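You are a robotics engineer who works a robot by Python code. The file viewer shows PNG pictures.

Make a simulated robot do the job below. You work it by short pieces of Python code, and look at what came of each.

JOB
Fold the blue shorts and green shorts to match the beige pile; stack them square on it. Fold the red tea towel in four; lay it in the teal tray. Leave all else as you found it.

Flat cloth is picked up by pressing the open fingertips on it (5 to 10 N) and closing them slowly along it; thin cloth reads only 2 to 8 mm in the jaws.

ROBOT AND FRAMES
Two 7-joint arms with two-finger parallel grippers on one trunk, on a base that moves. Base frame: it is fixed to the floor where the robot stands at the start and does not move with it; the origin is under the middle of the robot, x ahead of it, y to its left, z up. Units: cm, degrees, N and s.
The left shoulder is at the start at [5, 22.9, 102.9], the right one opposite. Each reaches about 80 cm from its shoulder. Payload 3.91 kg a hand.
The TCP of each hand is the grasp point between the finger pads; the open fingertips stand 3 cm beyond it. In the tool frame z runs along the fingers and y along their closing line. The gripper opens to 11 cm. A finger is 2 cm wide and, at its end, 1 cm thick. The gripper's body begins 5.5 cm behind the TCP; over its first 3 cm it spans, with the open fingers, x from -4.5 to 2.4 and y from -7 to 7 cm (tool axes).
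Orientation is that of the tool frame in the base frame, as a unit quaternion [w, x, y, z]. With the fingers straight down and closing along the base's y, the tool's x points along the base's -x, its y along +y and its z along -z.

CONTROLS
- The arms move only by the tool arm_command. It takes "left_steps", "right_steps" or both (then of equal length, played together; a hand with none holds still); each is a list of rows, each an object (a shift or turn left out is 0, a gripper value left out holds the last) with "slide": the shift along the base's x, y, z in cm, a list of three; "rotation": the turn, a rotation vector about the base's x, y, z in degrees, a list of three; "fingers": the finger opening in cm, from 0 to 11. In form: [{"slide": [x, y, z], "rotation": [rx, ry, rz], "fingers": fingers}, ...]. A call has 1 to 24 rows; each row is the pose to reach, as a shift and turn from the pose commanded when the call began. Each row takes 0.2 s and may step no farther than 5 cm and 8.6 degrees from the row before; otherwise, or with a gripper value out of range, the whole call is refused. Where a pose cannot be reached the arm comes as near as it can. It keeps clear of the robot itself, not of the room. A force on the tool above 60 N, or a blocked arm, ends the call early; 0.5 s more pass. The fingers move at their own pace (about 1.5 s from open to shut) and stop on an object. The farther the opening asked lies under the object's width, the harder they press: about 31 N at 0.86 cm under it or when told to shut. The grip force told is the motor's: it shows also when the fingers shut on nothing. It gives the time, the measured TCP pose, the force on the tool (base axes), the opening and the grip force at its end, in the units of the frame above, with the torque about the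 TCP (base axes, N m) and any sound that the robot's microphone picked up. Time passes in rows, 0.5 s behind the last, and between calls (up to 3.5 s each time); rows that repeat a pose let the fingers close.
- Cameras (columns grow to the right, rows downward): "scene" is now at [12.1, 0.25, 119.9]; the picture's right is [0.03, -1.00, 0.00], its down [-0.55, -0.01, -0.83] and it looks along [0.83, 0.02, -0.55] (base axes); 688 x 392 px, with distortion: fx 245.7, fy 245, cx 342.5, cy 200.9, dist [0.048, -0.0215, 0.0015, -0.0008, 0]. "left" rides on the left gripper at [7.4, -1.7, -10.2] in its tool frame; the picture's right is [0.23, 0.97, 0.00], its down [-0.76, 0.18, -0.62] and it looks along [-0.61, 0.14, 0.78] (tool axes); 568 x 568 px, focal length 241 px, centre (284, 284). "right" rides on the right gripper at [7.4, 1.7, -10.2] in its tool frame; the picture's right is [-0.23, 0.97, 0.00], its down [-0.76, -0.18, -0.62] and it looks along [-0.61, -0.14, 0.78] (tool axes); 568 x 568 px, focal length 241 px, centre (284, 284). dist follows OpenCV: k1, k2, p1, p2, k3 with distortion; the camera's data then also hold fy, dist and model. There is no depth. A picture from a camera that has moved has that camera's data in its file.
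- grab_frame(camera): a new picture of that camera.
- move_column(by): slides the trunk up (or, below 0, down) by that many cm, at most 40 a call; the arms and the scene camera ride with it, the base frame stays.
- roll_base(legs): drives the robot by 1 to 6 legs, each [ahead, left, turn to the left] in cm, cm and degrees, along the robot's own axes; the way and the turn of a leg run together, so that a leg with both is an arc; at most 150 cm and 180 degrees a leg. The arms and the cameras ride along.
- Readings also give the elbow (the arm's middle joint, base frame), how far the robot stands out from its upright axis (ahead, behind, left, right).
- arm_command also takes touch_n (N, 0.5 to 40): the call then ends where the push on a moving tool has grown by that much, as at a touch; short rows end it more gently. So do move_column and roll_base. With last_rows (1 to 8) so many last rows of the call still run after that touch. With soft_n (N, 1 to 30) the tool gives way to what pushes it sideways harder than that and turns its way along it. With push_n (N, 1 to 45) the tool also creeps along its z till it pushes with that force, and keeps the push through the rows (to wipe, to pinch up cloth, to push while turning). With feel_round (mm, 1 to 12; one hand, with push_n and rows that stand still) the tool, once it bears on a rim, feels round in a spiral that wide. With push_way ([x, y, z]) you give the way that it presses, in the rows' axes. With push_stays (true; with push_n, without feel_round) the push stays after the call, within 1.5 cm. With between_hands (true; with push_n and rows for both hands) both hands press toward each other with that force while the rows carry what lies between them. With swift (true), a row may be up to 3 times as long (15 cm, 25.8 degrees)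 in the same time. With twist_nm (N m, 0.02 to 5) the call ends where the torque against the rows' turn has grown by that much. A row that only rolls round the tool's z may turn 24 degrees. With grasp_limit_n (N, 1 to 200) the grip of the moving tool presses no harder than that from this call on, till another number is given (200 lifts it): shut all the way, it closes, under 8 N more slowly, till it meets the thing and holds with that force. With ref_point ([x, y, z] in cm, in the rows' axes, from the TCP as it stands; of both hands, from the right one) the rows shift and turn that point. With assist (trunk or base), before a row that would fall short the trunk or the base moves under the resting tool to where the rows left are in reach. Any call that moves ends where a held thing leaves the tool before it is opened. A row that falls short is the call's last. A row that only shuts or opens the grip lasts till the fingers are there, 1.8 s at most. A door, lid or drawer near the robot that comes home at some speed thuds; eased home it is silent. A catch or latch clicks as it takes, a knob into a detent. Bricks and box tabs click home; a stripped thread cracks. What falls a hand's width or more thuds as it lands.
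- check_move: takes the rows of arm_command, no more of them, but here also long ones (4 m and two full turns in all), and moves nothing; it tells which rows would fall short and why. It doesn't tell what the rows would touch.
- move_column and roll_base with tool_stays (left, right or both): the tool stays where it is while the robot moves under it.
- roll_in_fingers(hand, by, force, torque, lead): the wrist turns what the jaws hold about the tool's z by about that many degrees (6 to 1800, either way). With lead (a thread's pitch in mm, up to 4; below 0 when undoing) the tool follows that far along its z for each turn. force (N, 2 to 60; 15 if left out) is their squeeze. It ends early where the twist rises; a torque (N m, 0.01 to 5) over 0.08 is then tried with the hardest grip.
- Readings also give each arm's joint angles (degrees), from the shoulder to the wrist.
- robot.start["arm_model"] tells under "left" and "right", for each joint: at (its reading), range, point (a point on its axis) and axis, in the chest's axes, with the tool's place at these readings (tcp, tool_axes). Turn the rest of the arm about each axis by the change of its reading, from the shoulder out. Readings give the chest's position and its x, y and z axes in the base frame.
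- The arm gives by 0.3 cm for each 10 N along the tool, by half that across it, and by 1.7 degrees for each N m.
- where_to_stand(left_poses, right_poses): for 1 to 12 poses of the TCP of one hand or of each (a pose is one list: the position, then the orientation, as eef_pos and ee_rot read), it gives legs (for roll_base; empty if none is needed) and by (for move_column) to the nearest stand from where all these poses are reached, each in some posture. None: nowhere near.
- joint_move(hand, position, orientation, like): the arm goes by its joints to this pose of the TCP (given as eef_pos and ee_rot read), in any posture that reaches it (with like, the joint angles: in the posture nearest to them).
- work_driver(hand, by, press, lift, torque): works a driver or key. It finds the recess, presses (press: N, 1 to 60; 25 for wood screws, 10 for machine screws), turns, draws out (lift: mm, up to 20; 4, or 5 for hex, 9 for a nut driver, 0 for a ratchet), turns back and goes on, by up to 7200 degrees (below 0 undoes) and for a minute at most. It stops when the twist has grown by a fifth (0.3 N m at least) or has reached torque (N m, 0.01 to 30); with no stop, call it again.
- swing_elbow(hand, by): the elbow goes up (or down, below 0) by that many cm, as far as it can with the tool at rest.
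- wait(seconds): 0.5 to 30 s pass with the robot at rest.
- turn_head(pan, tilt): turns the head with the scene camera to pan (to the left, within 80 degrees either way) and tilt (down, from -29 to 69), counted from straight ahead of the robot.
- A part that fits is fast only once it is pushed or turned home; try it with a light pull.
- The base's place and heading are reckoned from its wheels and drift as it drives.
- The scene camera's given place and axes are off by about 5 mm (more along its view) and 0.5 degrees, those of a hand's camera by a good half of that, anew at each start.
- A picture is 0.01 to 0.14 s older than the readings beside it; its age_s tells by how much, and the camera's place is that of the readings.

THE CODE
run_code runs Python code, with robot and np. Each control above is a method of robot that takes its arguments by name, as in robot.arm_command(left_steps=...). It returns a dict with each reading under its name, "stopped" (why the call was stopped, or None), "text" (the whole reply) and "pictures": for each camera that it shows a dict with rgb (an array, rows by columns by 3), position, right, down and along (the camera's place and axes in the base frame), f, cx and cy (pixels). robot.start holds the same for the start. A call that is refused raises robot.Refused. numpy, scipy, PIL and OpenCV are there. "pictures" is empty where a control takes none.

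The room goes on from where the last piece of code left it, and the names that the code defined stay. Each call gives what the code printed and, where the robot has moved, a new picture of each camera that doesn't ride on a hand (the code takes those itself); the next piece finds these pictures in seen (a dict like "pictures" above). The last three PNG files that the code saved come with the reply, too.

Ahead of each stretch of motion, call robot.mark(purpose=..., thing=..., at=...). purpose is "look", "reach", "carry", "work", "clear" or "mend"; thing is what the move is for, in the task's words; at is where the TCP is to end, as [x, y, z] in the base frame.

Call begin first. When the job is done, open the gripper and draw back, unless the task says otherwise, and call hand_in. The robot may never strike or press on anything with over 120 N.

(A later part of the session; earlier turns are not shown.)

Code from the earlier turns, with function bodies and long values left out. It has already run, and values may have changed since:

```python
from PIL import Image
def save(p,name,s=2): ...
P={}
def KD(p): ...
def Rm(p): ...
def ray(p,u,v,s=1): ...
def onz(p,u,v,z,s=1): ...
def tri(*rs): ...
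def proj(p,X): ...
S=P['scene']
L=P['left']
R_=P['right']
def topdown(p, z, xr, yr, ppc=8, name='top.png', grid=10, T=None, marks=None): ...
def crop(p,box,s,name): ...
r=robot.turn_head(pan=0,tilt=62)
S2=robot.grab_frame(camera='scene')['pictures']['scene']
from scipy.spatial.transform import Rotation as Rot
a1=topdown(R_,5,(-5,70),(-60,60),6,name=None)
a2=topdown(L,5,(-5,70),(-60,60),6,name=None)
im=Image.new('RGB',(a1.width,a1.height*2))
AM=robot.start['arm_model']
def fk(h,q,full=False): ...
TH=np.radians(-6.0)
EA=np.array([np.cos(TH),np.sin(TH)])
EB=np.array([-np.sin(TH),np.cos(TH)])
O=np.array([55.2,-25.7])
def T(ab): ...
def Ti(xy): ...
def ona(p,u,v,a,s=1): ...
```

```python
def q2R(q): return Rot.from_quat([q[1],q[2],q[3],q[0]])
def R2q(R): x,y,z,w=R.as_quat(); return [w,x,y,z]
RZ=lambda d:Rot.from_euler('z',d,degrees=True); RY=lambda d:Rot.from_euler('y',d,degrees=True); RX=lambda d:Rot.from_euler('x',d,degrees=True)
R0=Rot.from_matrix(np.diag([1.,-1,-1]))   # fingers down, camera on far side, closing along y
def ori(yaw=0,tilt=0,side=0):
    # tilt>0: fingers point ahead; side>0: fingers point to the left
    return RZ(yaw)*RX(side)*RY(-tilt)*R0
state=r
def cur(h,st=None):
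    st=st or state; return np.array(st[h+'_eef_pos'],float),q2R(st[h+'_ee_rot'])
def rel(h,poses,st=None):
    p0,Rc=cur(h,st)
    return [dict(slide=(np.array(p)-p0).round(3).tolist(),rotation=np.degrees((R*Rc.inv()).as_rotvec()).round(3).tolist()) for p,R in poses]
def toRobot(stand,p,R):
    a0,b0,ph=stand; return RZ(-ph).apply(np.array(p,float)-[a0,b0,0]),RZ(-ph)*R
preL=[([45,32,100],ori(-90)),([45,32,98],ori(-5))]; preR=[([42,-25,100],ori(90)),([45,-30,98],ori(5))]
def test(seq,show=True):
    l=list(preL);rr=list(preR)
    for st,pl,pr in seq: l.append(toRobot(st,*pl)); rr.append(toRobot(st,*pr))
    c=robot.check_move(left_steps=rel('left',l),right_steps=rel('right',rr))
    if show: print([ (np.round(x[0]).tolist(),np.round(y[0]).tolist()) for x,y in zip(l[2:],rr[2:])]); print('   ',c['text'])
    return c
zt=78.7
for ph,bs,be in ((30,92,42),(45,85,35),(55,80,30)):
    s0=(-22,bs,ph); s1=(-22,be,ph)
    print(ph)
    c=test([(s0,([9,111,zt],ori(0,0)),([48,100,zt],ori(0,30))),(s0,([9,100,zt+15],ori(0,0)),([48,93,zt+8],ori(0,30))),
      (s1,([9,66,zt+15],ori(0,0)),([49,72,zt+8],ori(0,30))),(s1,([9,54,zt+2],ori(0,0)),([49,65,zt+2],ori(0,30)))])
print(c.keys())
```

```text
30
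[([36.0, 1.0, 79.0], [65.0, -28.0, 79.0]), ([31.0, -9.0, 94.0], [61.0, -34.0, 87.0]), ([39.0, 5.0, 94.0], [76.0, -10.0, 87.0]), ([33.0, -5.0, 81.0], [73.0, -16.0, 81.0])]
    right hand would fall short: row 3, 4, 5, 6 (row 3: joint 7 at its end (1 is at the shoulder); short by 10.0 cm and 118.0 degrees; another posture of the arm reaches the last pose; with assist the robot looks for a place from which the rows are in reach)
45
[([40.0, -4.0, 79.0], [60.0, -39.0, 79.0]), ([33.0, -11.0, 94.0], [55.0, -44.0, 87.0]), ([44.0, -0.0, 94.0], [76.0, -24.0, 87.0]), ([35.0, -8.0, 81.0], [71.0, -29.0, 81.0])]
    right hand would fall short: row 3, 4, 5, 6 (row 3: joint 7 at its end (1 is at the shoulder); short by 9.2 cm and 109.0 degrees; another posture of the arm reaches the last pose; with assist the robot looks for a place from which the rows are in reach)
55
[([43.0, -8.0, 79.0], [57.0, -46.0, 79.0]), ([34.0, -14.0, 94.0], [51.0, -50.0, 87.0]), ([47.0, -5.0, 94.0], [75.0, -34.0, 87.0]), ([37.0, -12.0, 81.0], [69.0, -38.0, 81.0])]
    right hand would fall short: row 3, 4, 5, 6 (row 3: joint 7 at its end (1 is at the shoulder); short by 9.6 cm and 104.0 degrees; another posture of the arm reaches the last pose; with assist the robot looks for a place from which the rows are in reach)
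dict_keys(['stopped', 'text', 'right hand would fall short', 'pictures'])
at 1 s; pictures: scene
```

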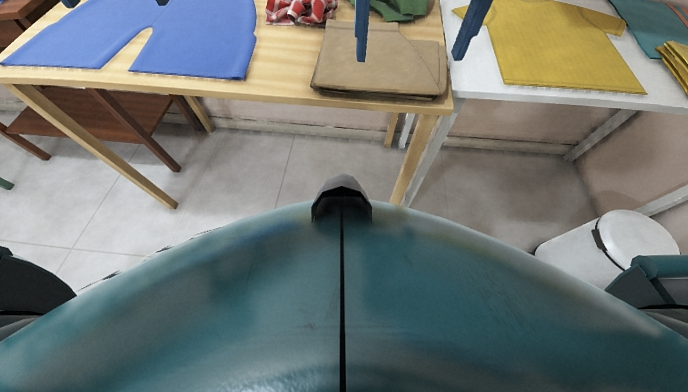

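```python
def rel(h,poses,st=None,base=None):
    p0,Rc=base if base else cur(h,st); out=[]; prev=np.zeros(3)
    for ps in poses:
        p,R=ps[0],ps[1]
        rv=np.degrees((R*Rc.inv()).as_rotvec()); n=np.linalg.norm(rv)
        if n>90:
            alt=rv*(1-360/n)
            if np.linalg.norm(alt-prev)<np.linalg.norm(rv-prev): rv=alt
        prev=rv
        d=dict(slide=(np.array(p)-p0).round(3).tolist(),rotation=rv.round(3).tolist())
        if len(ps)>2 and ps[2] is not None: d['fingers']=float(ps[2])
        out.append(d)
    return out
for ph,bs,be in ((20,96,50),(30,92,42),(45,85,35),(55,80,30)):
    s0=(-22,bs,ph); s1=(-22,be,ph)
    print(ph)
    c=test([(s0,([9,111,zt],ori(0,0)),([48,100,zt],ori(0,30))),(s0,([9,100,zt+15],ori(0,0)),([48,93,zt+8],ori(0,30))),
      (s1,([9,66,zt+15],ori(0,0)),([49,72,zt+8],ori(0,30))),(s1,([9,54,zt+2],ori(0,0)),([49,65,zt+2],ori(0,30)))])
```

```text
20
[([34.0, 3.0, 79.0], [67.0, -20.0, 79.0]), ([30.0, -7.0, 94.0], [65.0, -27.0, 87.0]), ([35.0, 4.0, 94.0], [74.0, -4.0, 87.0]), ([30.0, -7.0, 81.0], [72.0, -10.0, 81.0])]
    right hand would fall short: row 5, 6 (row 5: the arm is stretched; short by 4.9 cm and 0.0 degrees; another posture of the arm reaches the last pose; with assist the robot looks for a place from which the rows are in reach)
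30
[([36.0, 1.0, 79.0], [65.0, -28.0, 79.0]), ([31.0, -9.0, 94.0], [61.0, -34.0, 87.0]), ([39.0, 5.0, 94.0], [76.0, -10.0, 87.0]), ([33.0, -5.0, 81.0], [73.0, -16.0, 81.0])]
    right hand would fall short: row 5, 6 (row 5: the arm is stretched; short by 6.5 cm and 0.0 degrees; another posture of the arm reaches the last pose; with assist the robot looks for a place from which the rows are in reach)
45
[([40.0, -4.0, 79.0], [60.0, -39.0, 79.0]), ([33.0, -11.0, 94.0], [55.0, -44.0, 87.0]), ([44.0, -0.0, 94.0], [76.0, -24.0, 87.0]), ([35.0, -8.0, 81.0], [71.0, -29.0, 81.0])]
    right hand would fall short: row 5, 6 (row 5: the arm is stretched; short by 4.9 cm and 0.0 degrees; another posture of the arm reaches the last pose; with assist the robot looks for a place from which the rows are in reach)
55
[([43.0, -8.0, 79.0], [57.0, -46.0, 79.0]), ([34.0, -14.0, 94.0], [51.0, -50.0, 87.0]), ([47.0, -5.0, 94.0], [75.0, -34.0, 87.0]), ([37.0, -12.0, 81.0], [69.0, -38.0, 81.0])]
    right hand would fall short: row 5, 6 (row 5: the arm is stretched; short by 4.6 cm and 0.0 degrees; another posture of the arm reaches the last pose; with assist the robot looks for a place from which the rows are in reach)
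at 1 s; pictures: scene
```

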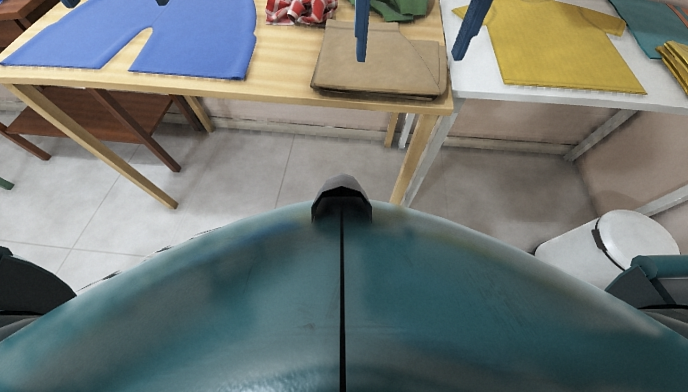

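```python
for ph,bs,be,tl in ((25,87,55,35),(30,85,53,35),(30,83,51,38),(40,80,48,35),(40,76,44,38)):
    s0=(-22,bs,ph); s1=(-22,be,ph); d=bs-be
    print(ph,bs,be,tl)
    c=test([(s0,([9,111,zt],ori(0,0)),([48,100,zt],ori(0,tl))),(s0,([9,99,zt+15],ori(0,0)),([48,98,zt+8],ori(0,tl,10))),
      (s1,([9,99-d,zt+15],ori(0,0)),([48,98-d,zt+8],ori(0,tl,10))),(s1,([9,54,zt+2],ori(0,0,10)),([49,65,zt+2],ori(0,tl,25)))])
```

```text
25 87 55 35
[([38.0, 9.0, 79.0], [69.0, -18.0, 79.0]), ([33.0, -2.0, 94.0], [68.0, -20.0, 87.0]), ([33.0, -2.0, 94.0], [68.0, -20.0, 87.0]), ([28.0, -14.0, 81.0], [69.0, -21.0, 81.0])]
    every row is in reach
30 85 53 35
[([40.0, 7.0, 79.0], [68.0, -22.0, 79.0]), ([34.0, -3.0, 94.0], [67.0, -24.0, 87.0]), ([34.0, -3.0, 94.0], [67.0, -24.0, 87.0]), ([27.0, -15.0, 81.0], [67.0, -25.0, 81.0])]
    every row is in reach
30 83 51 38
[([41.0, 9.0, 79.0], [69.0, -20.0, 79.0]), ([35.0, -2.0, 94.0], [68.0, -22.0, 87.0]), ([35.0, -2.0, 94.0], [68.0, -22.0, 87.0]), ([28.0, -13.0, 81.0], [68.0, -23.0, 81.0])]
    every row is in reach
40 80 48 35
[([44.0, 4.0, 79.0], [66.0, -30.0, 79.0]), ([36.0, -5.0, 94.0], [65.0, -31.0, 87.0]), ([36.0, -5.0, 94.0], [65.0, -31.0, 87.0]), ([28.0, -15.0, 81.0], [65.0, -33.0, 81.0])]
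    every row is in reach
40 76 44 38
[([46.0, 7.0, 79.0], [69.0, -27.0, 79.0]), ([39.0, -2.0, 94.0], [68.0, -28.0, 87.0]), ([39.0, -2.0, 94.0], [68.0, -28.0, 87.0]), ([30.0, -12.0, 81.0], [68.0, -30.0, 81.0])]
    every row is in reach
at 1 s; pictures: scene
```

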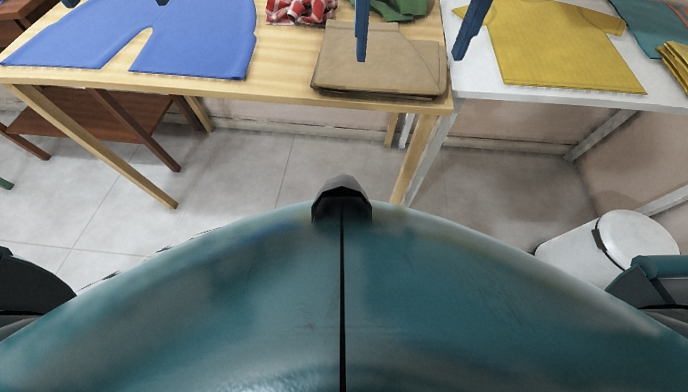

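```python
s=(0,0,0)
c=test([(s,([45,0,85],ori()),([45,0,85],ori()))])
c=test([(s,([45,10,85],ori()),([68,-20,80],ori(0,35))),(s,([35,-25,80],ori()),([68,-20,80],ori(0,35)))])
def base_pose(st=None): return np.array((st or state)['robot x, y, heading'],float)
def leg_to(fr,to):
    d=RZ(-fr[2]).apply([to[0]-fr[0],to[1]-fr[1],0])[:2]; th=np.radians(to[2]-fr[2])
    if abs(th)>1e-4:
        V=np.array([[np.sin(th),-(1-np.cos(th))],[1-np.cos(th),np.sin(th)]])/th; d=np.linalg.solve(V,d)
    return [round(float(d[0]),2),round(float(d[1]),2),round(float(np.degrees(th)),2)]
def stand_w(a,b,ph): return np.r_[T([a,b]),ph+np.degrees(TH)]
def brief(r):
    for k in ('stopped','time','robot x, y, heading','chest position','stands out'): 
        if k in r: print(k,r[k],end='; ')
    print()
    for h in('left','right'):
        if h+'_eef_pos' in r:
            p=np.array(r[h+'_eef_pos']); print(h,'ab z',np.r_[Ti(p),p[2]].round(1),'F',r[h+'_contact_force'],'gap',r[h+'_finger_gap'],'grip',r[h+'_grasp_force'],'q',r[h+'_joint angles'],'elb',np.r_[Ti(r[h+'_elbow']),r[h+'_elbow'][2]].round(0))
    known=('time','left_','right_','trunk tr','robot x','stands','chest','head pan')
    for l in r['text'].split('\n'):
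        if not l.startswith(known): print('  >',l)
robot.mark(purpose='reach',thing='blue shorts',at=[*T([9,111]),95])
state=robot.turn_head(pan=-18,tilt=42)
tgt=stand_w(-40,62,30); print(tgt)
state=robot.roll_base(legs=[leg_to(base_pose(),tgt)]); brief(state)
S3=robot.grab_frame(camera='scene')['pictures']['scene']; save(S3,'scene.png',2.5)
topdown(S3,76,(-8,72),(-5,125),10,T=T)
```

```text
[([45.0, 0.0, 85.0], [45.0, 0.0, 85.0])]
    left hand would fall short: row 3 (row 3: the arm would meet the other arm; short by 4.5 cm and 1.0 degrees; the last pose is in reach with the trunk moved by 10.0 cm; with assist the robot looks for a place from which the rows are in reach)
right hand would fall short: row 3 (row 3: the arm would meet the other arm; short by 3.5 cm and 1.0 degrees; another posture of the arm reaches the last pose; with assist the robot looks for a place from which the rows are in reach)
[([45.0, 10.0, 85.0], [68.0, -20.0, 80.0]), ([35.0, -25.0, 80.0], [68.0, -20.0, 80.0])]
    left hand would fall short: row 4 (row 4: joint 2 at its end (1 is at the shoulder); short by 4.0 cm and 0.0 degrees; no clear posture reaches the last pose from here; it does with the base 0.0 cm ahead and -10.0 to the left; it does with the tool turned by [-15.0, 0.0, 0.0] degrees about the base axes; with assist the robot looks for a place from which the rows are in reach)
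[21.89988891 40.14149604 24.        ]
stopped None; time 6.0; robot x, y, heading [21.02, 39.52, 24.7]; chest position [21.21, 39.49, 102.87]; stands out [53.0, 30.0, 51.0, 42.0]; 
left ab z [-13.8 110.8 102.3] F [0.2, 0.2, 0.1] gap 11.0 grip 0.0 q [128.8, 46.8, -113.8, 85.4, -64.9, 98.3, -145.1] elb [-43. 111. 116.]
right ab z [-1.2 74.7 99.8] F [0.4, 0.3, 0.0] gap 11.0 grip 0.0 q [113.6, 29.6, -89.6, 101.4, -67.0, 97.4, -106.5] elb [  4.  45. 114.]
at 6 s; pictures: scene, scene.png, top.png
```

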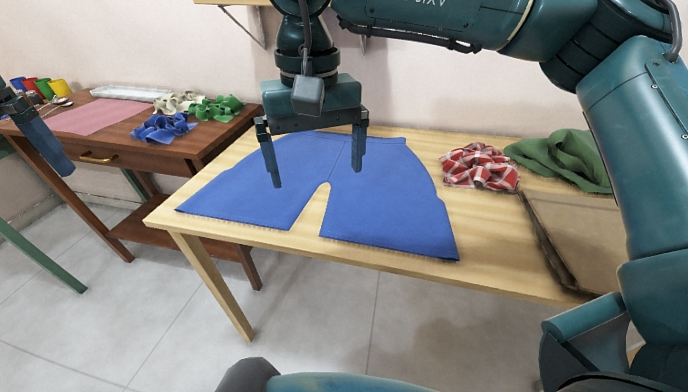

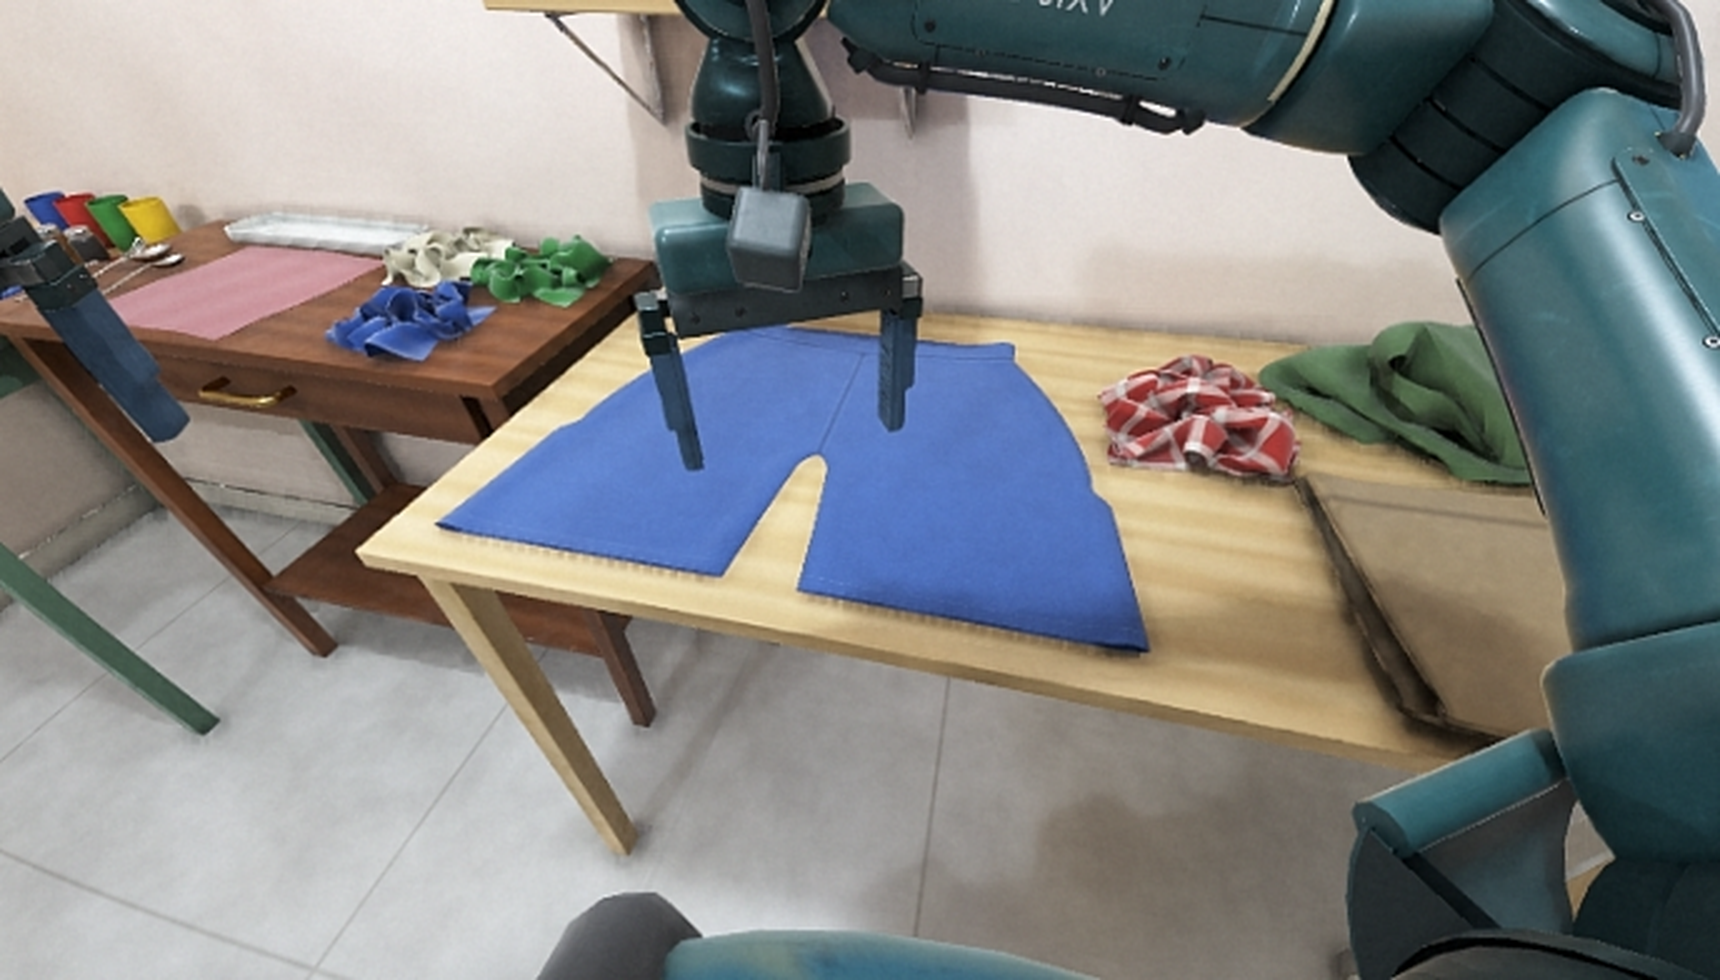

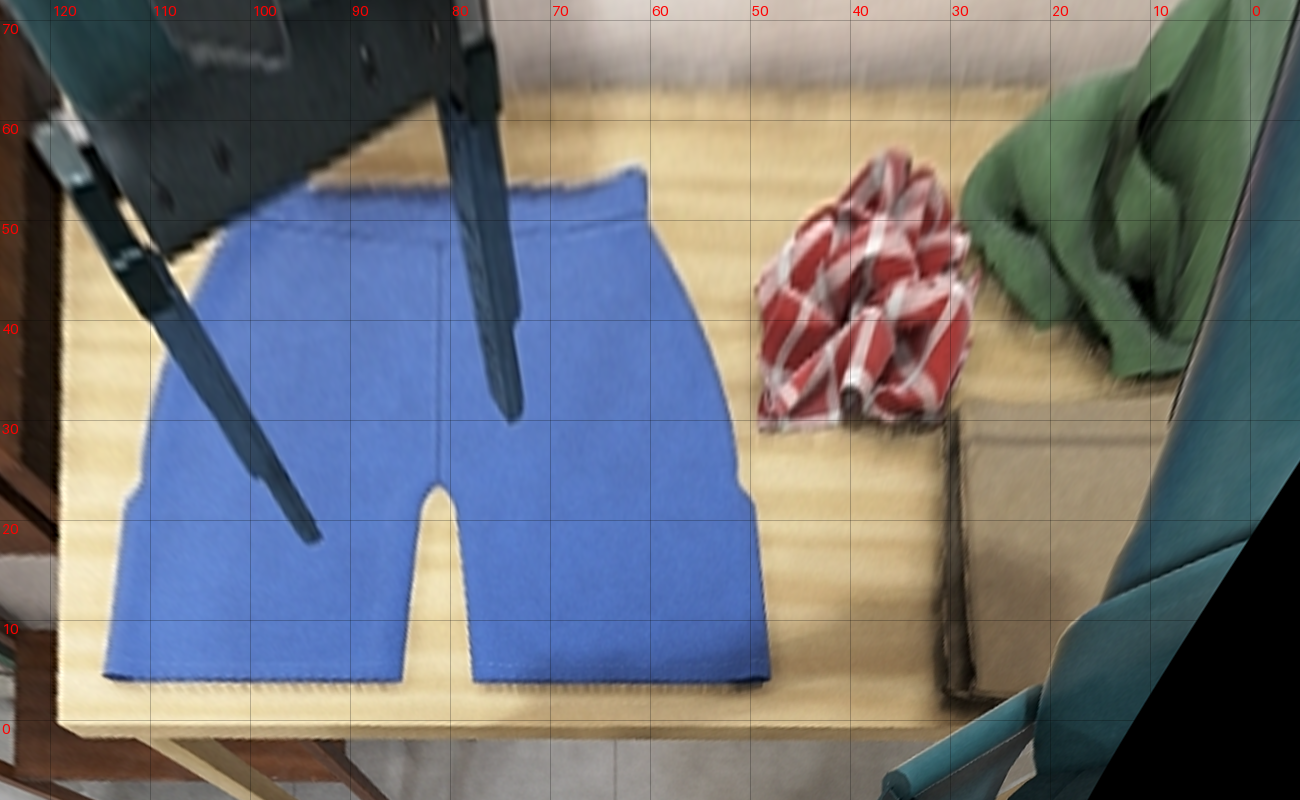

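```python
def tt(*rs):
    x,e=tri(*rs); return np.r_[Ti(x),x[2]].round(1),e
print('FL',tt(ray(S,60,545,2.5),ray(S3,355,552,2.5)))
print('crotch',tt(ray(S,487,464,2.5),ray(S3,818,456,2.5)))
print('hem Li',tt(ray(S,352,543,2.5),ray(S3,722,576,2.5)))
print('hem Ri',tt(ray(S,412,549,2.5),ray(S3,798,591,2.5)))
print('bracket foot',tt(ray(S,604,232,2.5),ray(S3,911,138,2.5)))
print('shelf front left',tt(ray(S,215,150,2.5),ray(S3,485,10,2.5)))
from scipy.interpolate import PchipInterpolator
from scipy.spatial.transform import Slerp
def W(a,b,z,yaw=0,tilt=0,side=0,f=None):
    return (np.r_[T([a,b]),z],RZ(np.degrees(TH))*ori(yaw,tilt,side),f)
def plan(ways,v=4.0,w=7.5,st=None,ease=True,fv=1.5):
    st=st or state; hs=list(ways); n=len(ways[hs[0]]); pts={}
    for h in hs:
        assert len(ways[h])==n
        p,R=cur(h,st); f=FG[h]; l=[(p,R,f)]
        for x in ways[h]:
            f=f if x[2] is None else x[2]; l.append((np.array(x[0],float),x[1],f))
        pts[h]=l
    vs=v if np.ndim(v) else [v]*n
    d=[max(0.3,*[max(np.linalg.norm(pts[h][i+1][0]-pts[h][i][0])/vs[i],np.degrees((pts[h][i+1][1]*pts[h][i][1].inv()).magnitude())/w,abs(pts[h][i+1][2]-pts[h][i][2])/fv) for h in hs]) for i in range(n)]
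    t=np.r_[0,np.cumsum(d)]; N=max(2,int(np.ceil(t[-1]))+(1 if ease else 0))
    while True:
        sp=np.ones(N)
        if ease and N>=4: sp[0]=sp[-1]=0.5
        ts=np.minimum(np.cumsum(sp)/sp.sum()*t[-1],t[-1]); out={}; ok=True
        for h in hs:
            Pp=PchipInterpolator(t,np.array([x[0] for x in pts[h]]))(ts); Rr=Slerp(t,Rot.concatenate([x[1] for x in pts[h]]))(ts); F=np.interp(ts,t,[x[2] for x in pts[h]])
            out[h]=[(Pp[i],Rr[i],round(float(F[i]),2)) for i in range(N)]
            al=[pts[h][0]]+out[h]
            for i in range(N):
                if np.linalg.norm(al[i+1][0]-al[i][0])>4.8 or np.degrees((al[i+1][1]*al[i][1].inv()).magnitude())>8.2: ok=False
        if ok: return out
        N+=1
FG={'left':11.0,'right':11.0}
def chk(pl):
    N=len(next(iter(pl.values()))); idx=np.unique(np.linspace(0,N-1,min(N,24)).round().astype(int))
    c=robot.check_move(**{h+'_steps':rel(h,[pl[h][i] for i in idx]) for h in pl}); return c['text']
def run(pl,quiet=False,**kw):
    global state
    N=len(next(iter(pl.values()))); k=int(np.ceil(N/24)); b=np.linspace(0,N,k+1).round().astype(int)
    for i in range(k):
        state=robot.arm_command(**{h+'_steps':rel(h,pl[h][b[i]:b[i+1]]) for h in pl},**kw)
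        for h in pl:
            if pl[h][b[i+1]-1][2] is not None: FG[h]=pl[h][b[i+1]-1][2]
        if state['stopped']: break
    if not quiet: brief(state)
    return state
def go(left=None,right=None,v=4.0,w=7.5,force=False,dry=False,quiet=False,fv=1.5,**kw):
    ways={h:x for h,x in(('left',left),('right',right)) if x}
    pl=plan(ways,v,w,fv=fv); t=chk(pl)
    if dry or 'every row is in reach' not in t:
        print('CHECK',len(next(iter(pl.values()))),t)
        if dry: return pl
        if not force: raise RuntimeError('not in reach')
    return run(pl,quiet,**kw)
def cam(c,name=None,s=2):
    p=robot.grab_frame(camera=c)['pictures'][c]
    if name: save(p,name,s)
    return p
def here(h,st=None):
    p,R=cur(h,st); return np.r_[Ti(p),p[2]]
robot.mark(purpose='reach',thing='blue shorts',at=[*T([9,111]),85])
go(left=[W(-12,100,97,-60,f=9),W(-10,92,91,5,f=7)],right=[W(8,72,96,120,f=9),W(18,72,90,35,15,f=7)])
L=cam('left','left.png'); R_=cam('right','right.png')
```

```text
FL (array([ -0.9, 118.4,  76.5]), [0.09, 0.09])
crotch (array([20.3, 80.3, 78. ]), [0.24, 0.24])
hem Li (array([ 2.3, 84. , 77.8]), [0.18, 0.18])
hem Ri (array([ 2.4, 77.1, 77.5]), [0.14, 0.14])
bracket foot (array([ 59.2,  77.6, 100.3]), [0.01, 0.01])
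shelf front left (array([ 34.6, 114.2, 113.4]), [0.21, 0.21])
stopped None; time 12.0; robot x, y, heading [21.02, 39.48, 24.7]; chest position [21.21, 39.44, 102.89]; stands out [63.0, 30.0, 42.0, 48.0]; 
left ab z [-10.   92.1  91. ] F [0.0, 0.0, 0.3] gap 7.07 grip 0.0 q [130.9, 25.7, -127.1, 106.8, -57.5, 67.3, 36.4] elb [-35. 105. 121.]
right ab z [18.  71.9 90. ] F [0.3, 0.3, -0.1] gap 7.07 grip 0.0 q [112.8, 38.6, -113.6, 88.9, -82.2, 70.7, 43.2] elb [  5.  41. 112.]
  > left joints allow a turn about the tool's z of: [220.0, -150.0]
  > right joints allow a turn about the tool's z of: [130.0, -210.0]
at 12 s; pictures: scene, left.png, right.png
```

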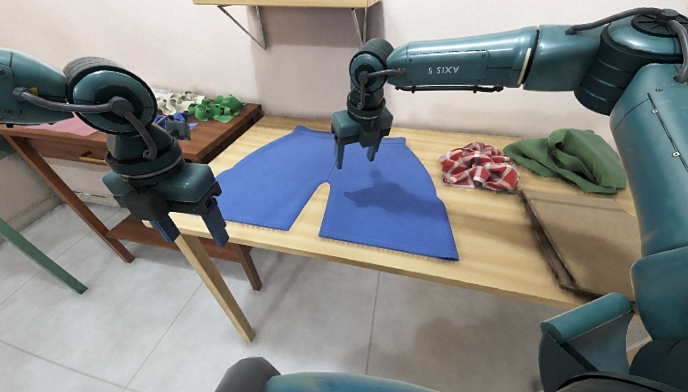

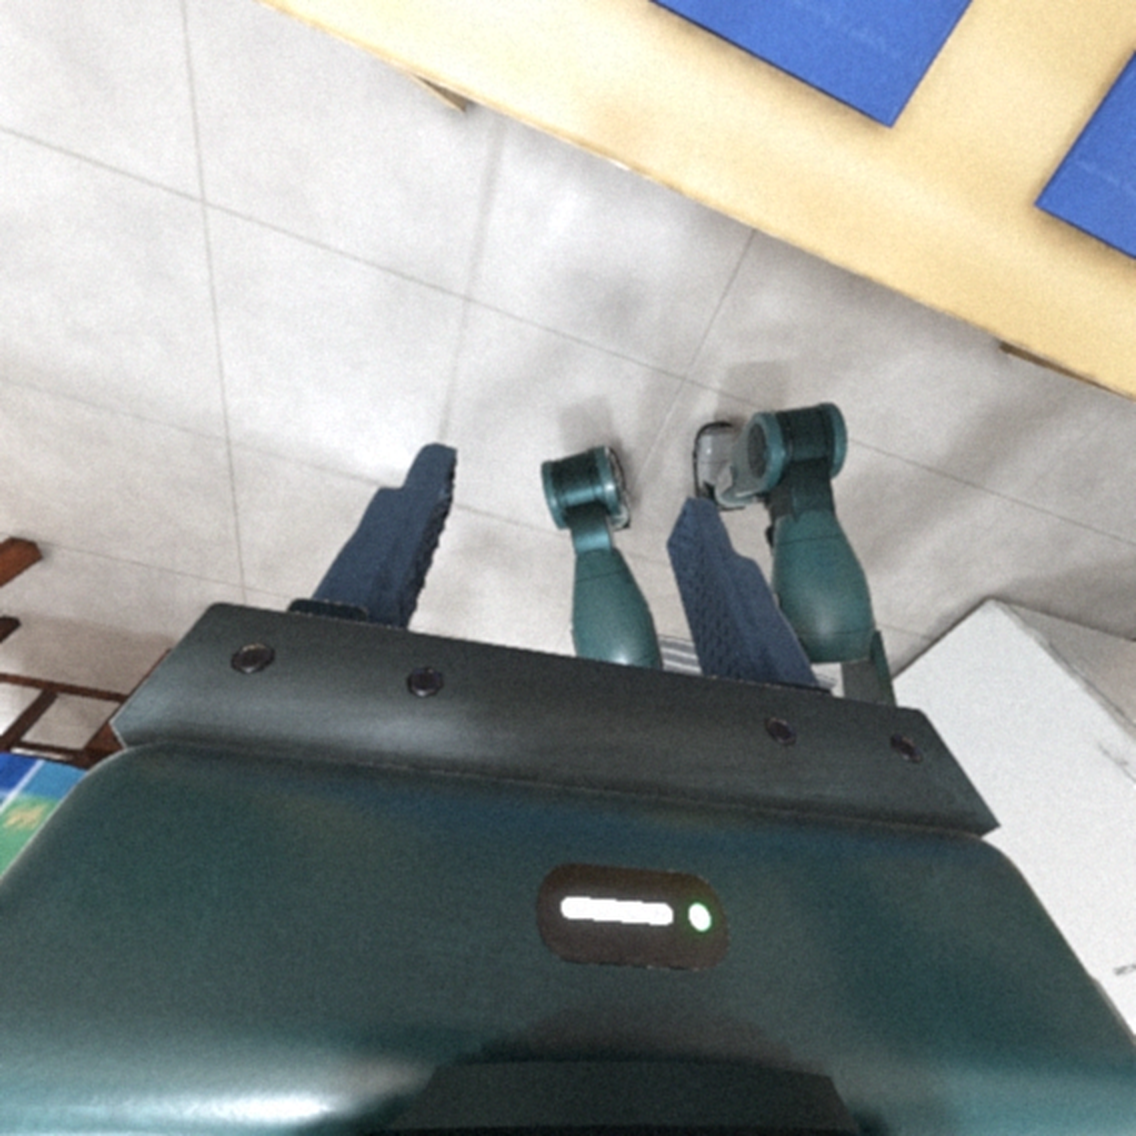

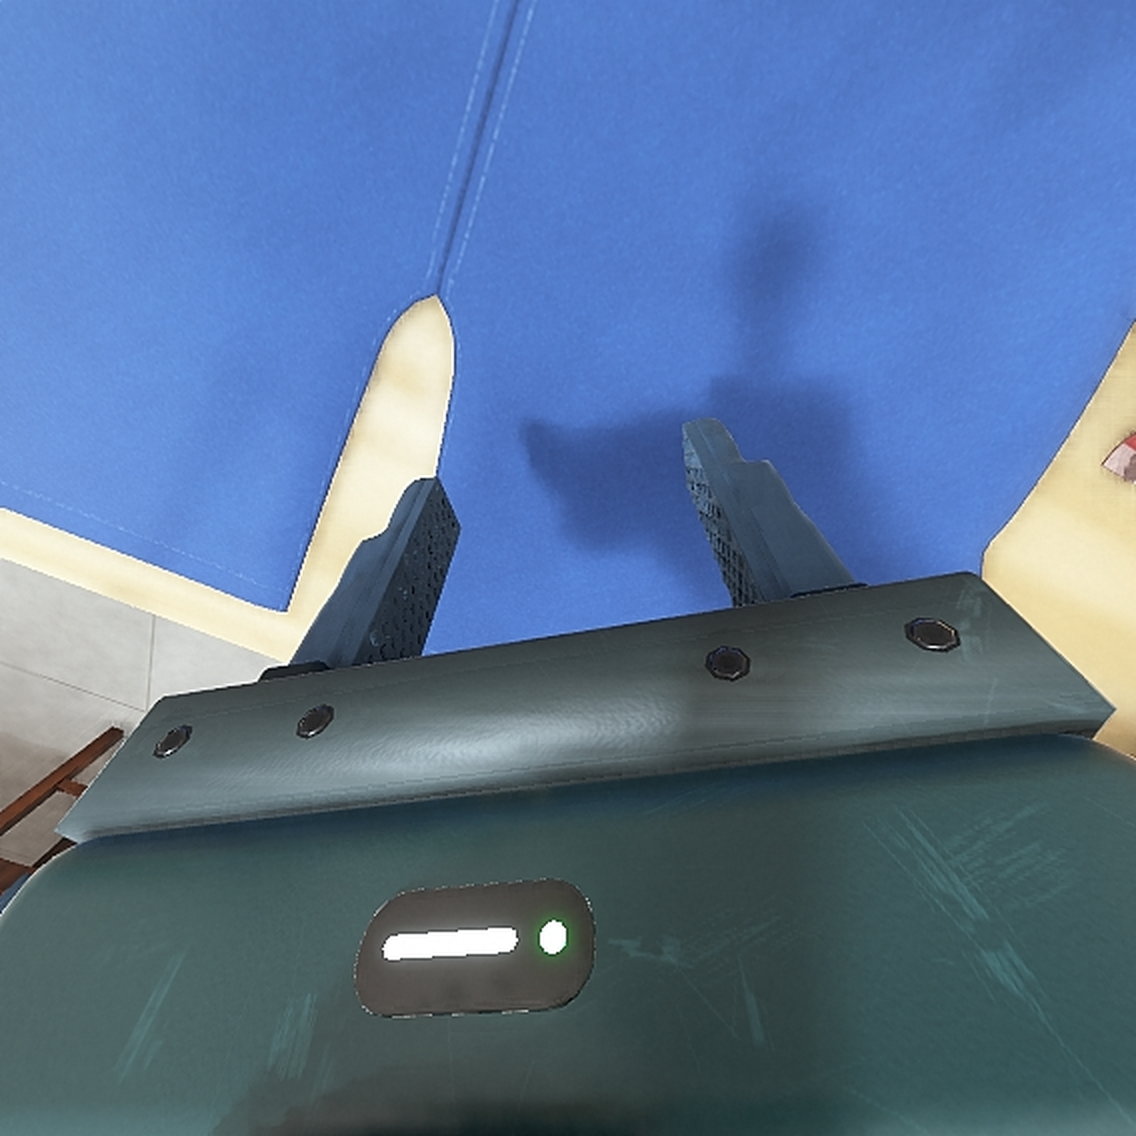

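```python
S4=cam('scene','scene.png',2.5)
print('crotch',tt(ray(S4,818,456,2.5),ray(R_,436,295,2)))
print('hem Li',tt(ray(S4,722,576,2.5),ray(R_,287,612,2),ray(L,892,127,2)))
print('hem Ri',tt(ray(S4,798,591,2.5),ray(L,1036,207,2)))
bp=base_pose()
def toR(o,d,bp): return RZ(-bp[2]).apply(o-[bp[0],bp[1],0]),RZ(-bp[2]).apply(d)
print('right knee front',tri(toR(*ray(L,798,410,2),bp),ray(P['right'],462,50,2)))
for uv in((805,660),(860,640),(615,660)):
    for z in(50,60,70):
        X=onz(L,*uv,z,2); print(uv,z,RZ(-bp[2]).apply(X-[bp[0],bp[1],0]).round(1))
topdown(S4,77,(-8,72),(-5,125),10,T=T)
```

```text
crotch (array([22. , 80.8, 77. ]), [0.23, 0.23])
hem Li (array([ 2.5, 84.2, 77.8]), [0.31, 0.47, 0.36])
hem Ri (array([ 2.1, 77. , 77.8]), [0.21, 0.21])
right knee front (array([ 20.16, -14.69,  38.3 ]), [0.11, 0.11])
(805, 660) 50 [-16.6 -14.1  50. ]
(805, 660) 60 [-3.7 -9.6 60. ]
(805, 660) 70 [ 9.2 -5.  70. ]
(860, 640) 50 [-13.6 -22.   50. ]
(860, 640) 60 [ -1.2 -15.9  60. ]
(860, 640) 70 [11.1 -9.8 70. ]
(615, 660) 50 [-10.1  15.5  50. ]
(615, 660) 60 [ 1.5 14.2 60. ]
(615, 660) 70 [13.2 13.  70. ]
at 12 s; pictures: scene.png, top.png
```

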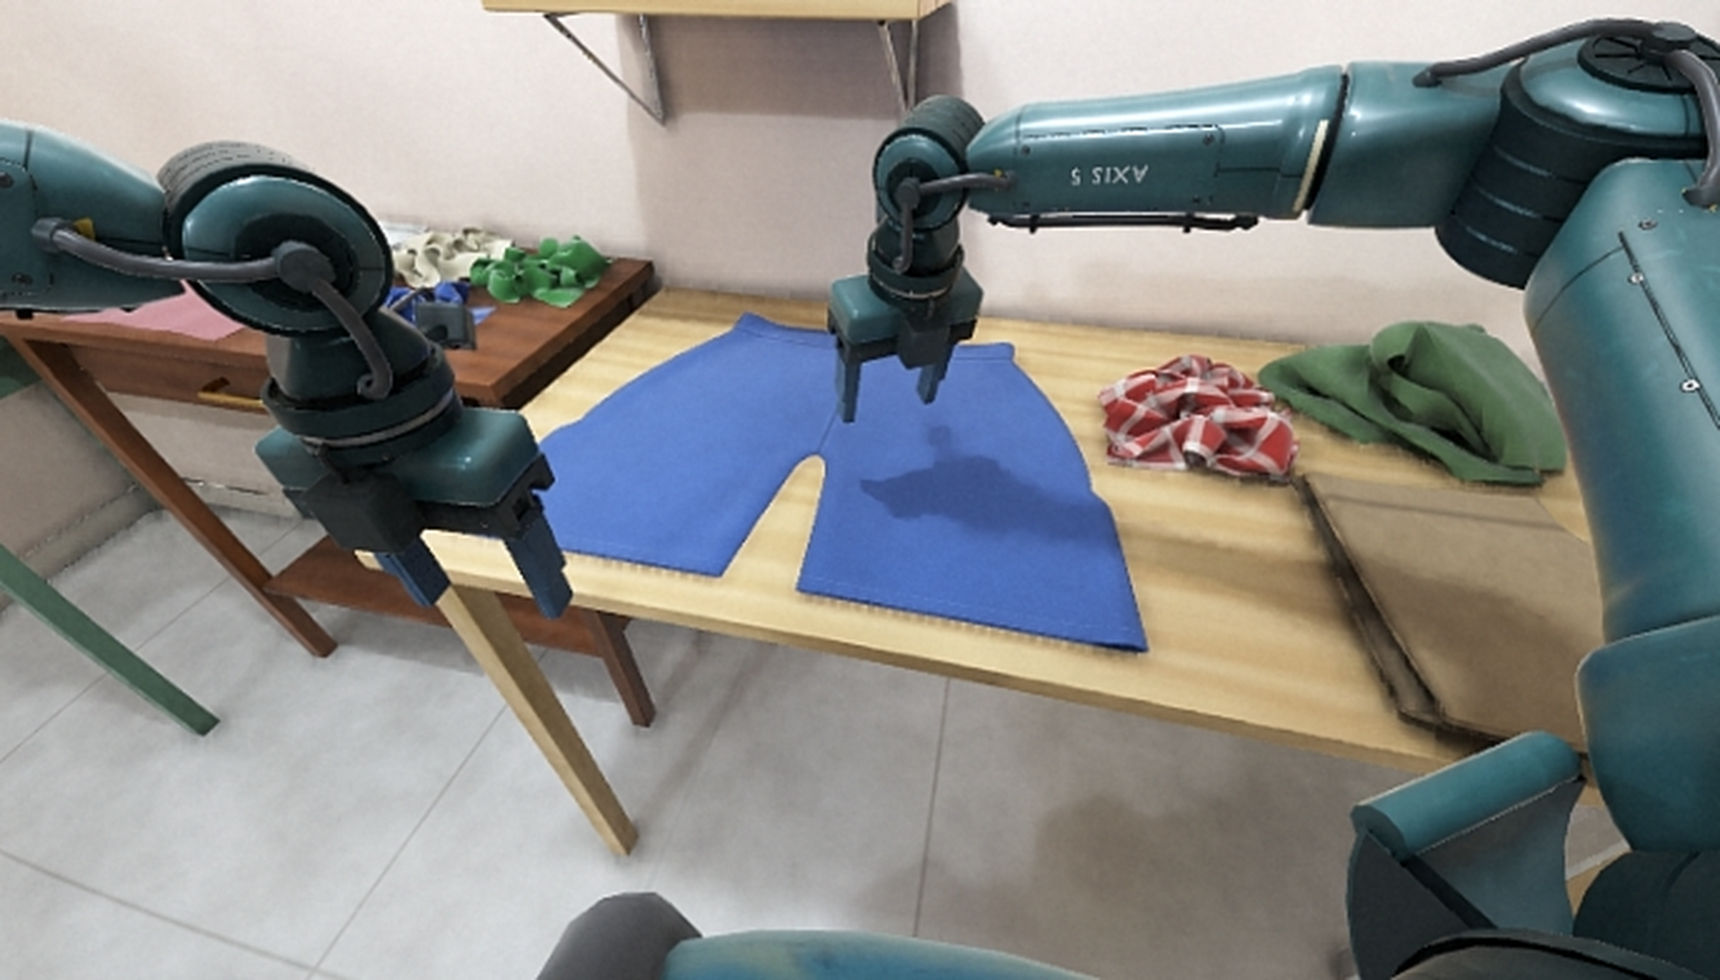

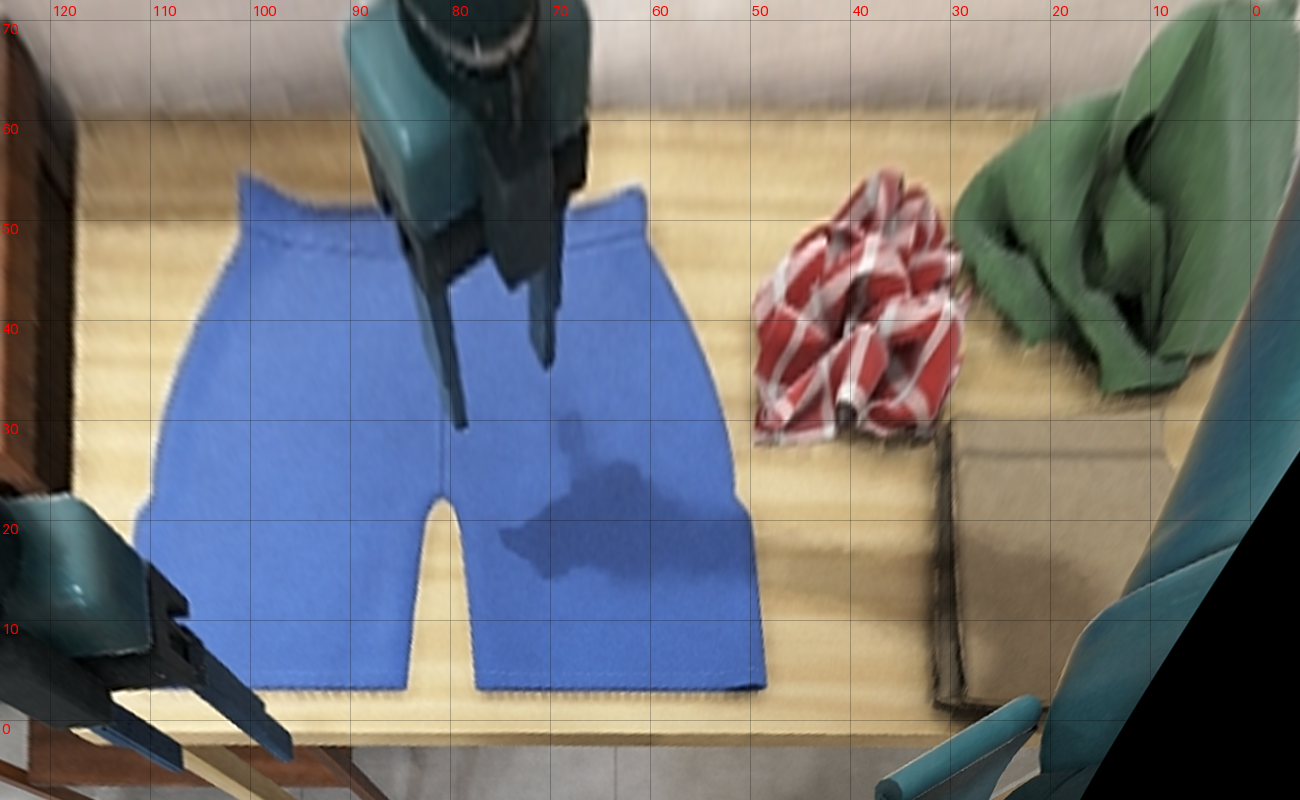

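```python
def tz(p,u,v,z,s=1): return Ti(onz(p,u,v,z,s)).round(1)
print('shelf front',[ (z,tz(S4,485,10,z,2.5),tz(S4,917,18,z,2.5)) for z in(112,112.5,113)])
print('shelf FR',tt(ray(S4,917,18,2.5),ray(S,948/7+70,287/7+20)),'strut top',tt(ray(S4,880,22,2.5),ray(S,945/7+70,295/7+20)))
def stand(st=None):
    b=base_pose(st); return np.r_[Ti(b[:2]),b[2]-np.degrees(TH)]
s=stand(); print(s)
goal=np.array([-23,84,s[2]]); d=goal[:2]-s[:2]
robot.mark(purpose='reach',thing='blue shorts',at=[*T([8,110]),86])
go(left=[W(8-d[0],110-d[1],87,0,0,f=6.5)],right=[W(43-d[0],97.5-d[1],86,0,38,f=6.5)])
```

```text
shelf front [(112, array([ 56.2, 130.6]), array([60.6, 77.7])), (112.5, array([ 49.7, 125.7]), array([53.8, 76.7])), (113, array([ 43.3, 120.7]), array([47. , 75.7]))]
shelf FR (array([ 35.3,  74. , 113.6]), [0.28, 0.28]) strut top (array([ 41.6,  78.3, 112.8]), [0.3, 0.3])
[-40.80592362  61.25015427  30.7       ]
stopped None; time 13.8; robot x, y, heading [21.02, 39.49, 24.7]; chest position [21.19, 39.42, 102.98]; stands out [68.0, 30.0, 38.0, 42.0]; 
left ab z [-9.8 87.2 87. ] F [-0.1, 0.2, 0.3] gap 6.45 grip 0.0 q [126.6, 19.0, -126.2, 109.8, -61.2, 60.4, 41.4] elb [-31. 103. 120.]
right ab z [25.3 74.9 86.1] F [-0.1, 0.4, 0.3] gap 6.45 grip 0.0 q [108.3, 25.7, -123.2, 80.7, -110.0, 65.8, 93.3] elb [  5.  48. 111.]
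  > left joints allow a turn about the tool's z of: [220.0, -150.0]
  > right joints allow a turn about the tool's z of: [80.0, -260.0]
at 14 s; pictures: scene
```

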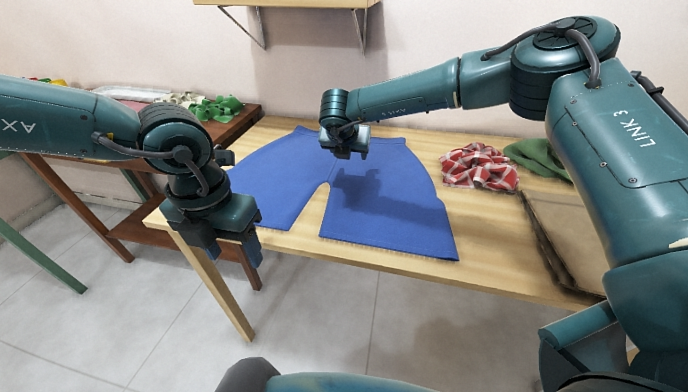

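```python
state=robot.roll_base(legs=[leg_to(base_pose(),stand_w(*goal))]); brief(state); print(stand())
L=cam('left','left.png',1.6); R_=cam('right','right.png',1.6); S5=cam('scene')
def multi(ps,z,xr,yr,ppc,name,marks=None,grid=5,horiz=True):
    ims=[topdown(p,z,xr,yr,ppc,None,grid,T,marks) for p in ps]
    w,h=ims[0].size
    im=Image.new('RGB',(w*len(ims),h) if horiz else (w,h*len(ims)))
    for i,x in enumerate(ims): im.paste(x,(i*w,0) if horiz else (0,i*h))
    im.save(name)
multi([S5,L,R_],77.7,(-5,62),(70,122),10,'top.png',[here('left'),here('right')])
```

```text
stopped None; time 15.7; robot x, y, heading [42.19, 60.44, 24.6]; chest position [42.33, 60.45, 102.97]; stands out [68.0, 30.0, 38.0, 42.0]; 
left ab z [  9.  110.4  87. ] F [0.4, 0.2, 0.1] gap 6.45 grip 0.0 q [126.6, 19.2, -126.2, 109.8, -61.1, 60.4, 41.3] elb [-13. 127. 120.]
right ab z [44.  98.1 86. ] F [0.3, 0.7, 0.4] gap 6.45 grip 0.0 q [108.3, 25.8, -123.2, 80.9, -110.0, 65.9, 93.2] elb [ 24.  71. 111.]
[-21.94281168  84.30820076  30.6       ]
at 16 s; pictures: scene, left.png, right.png, top.png
```

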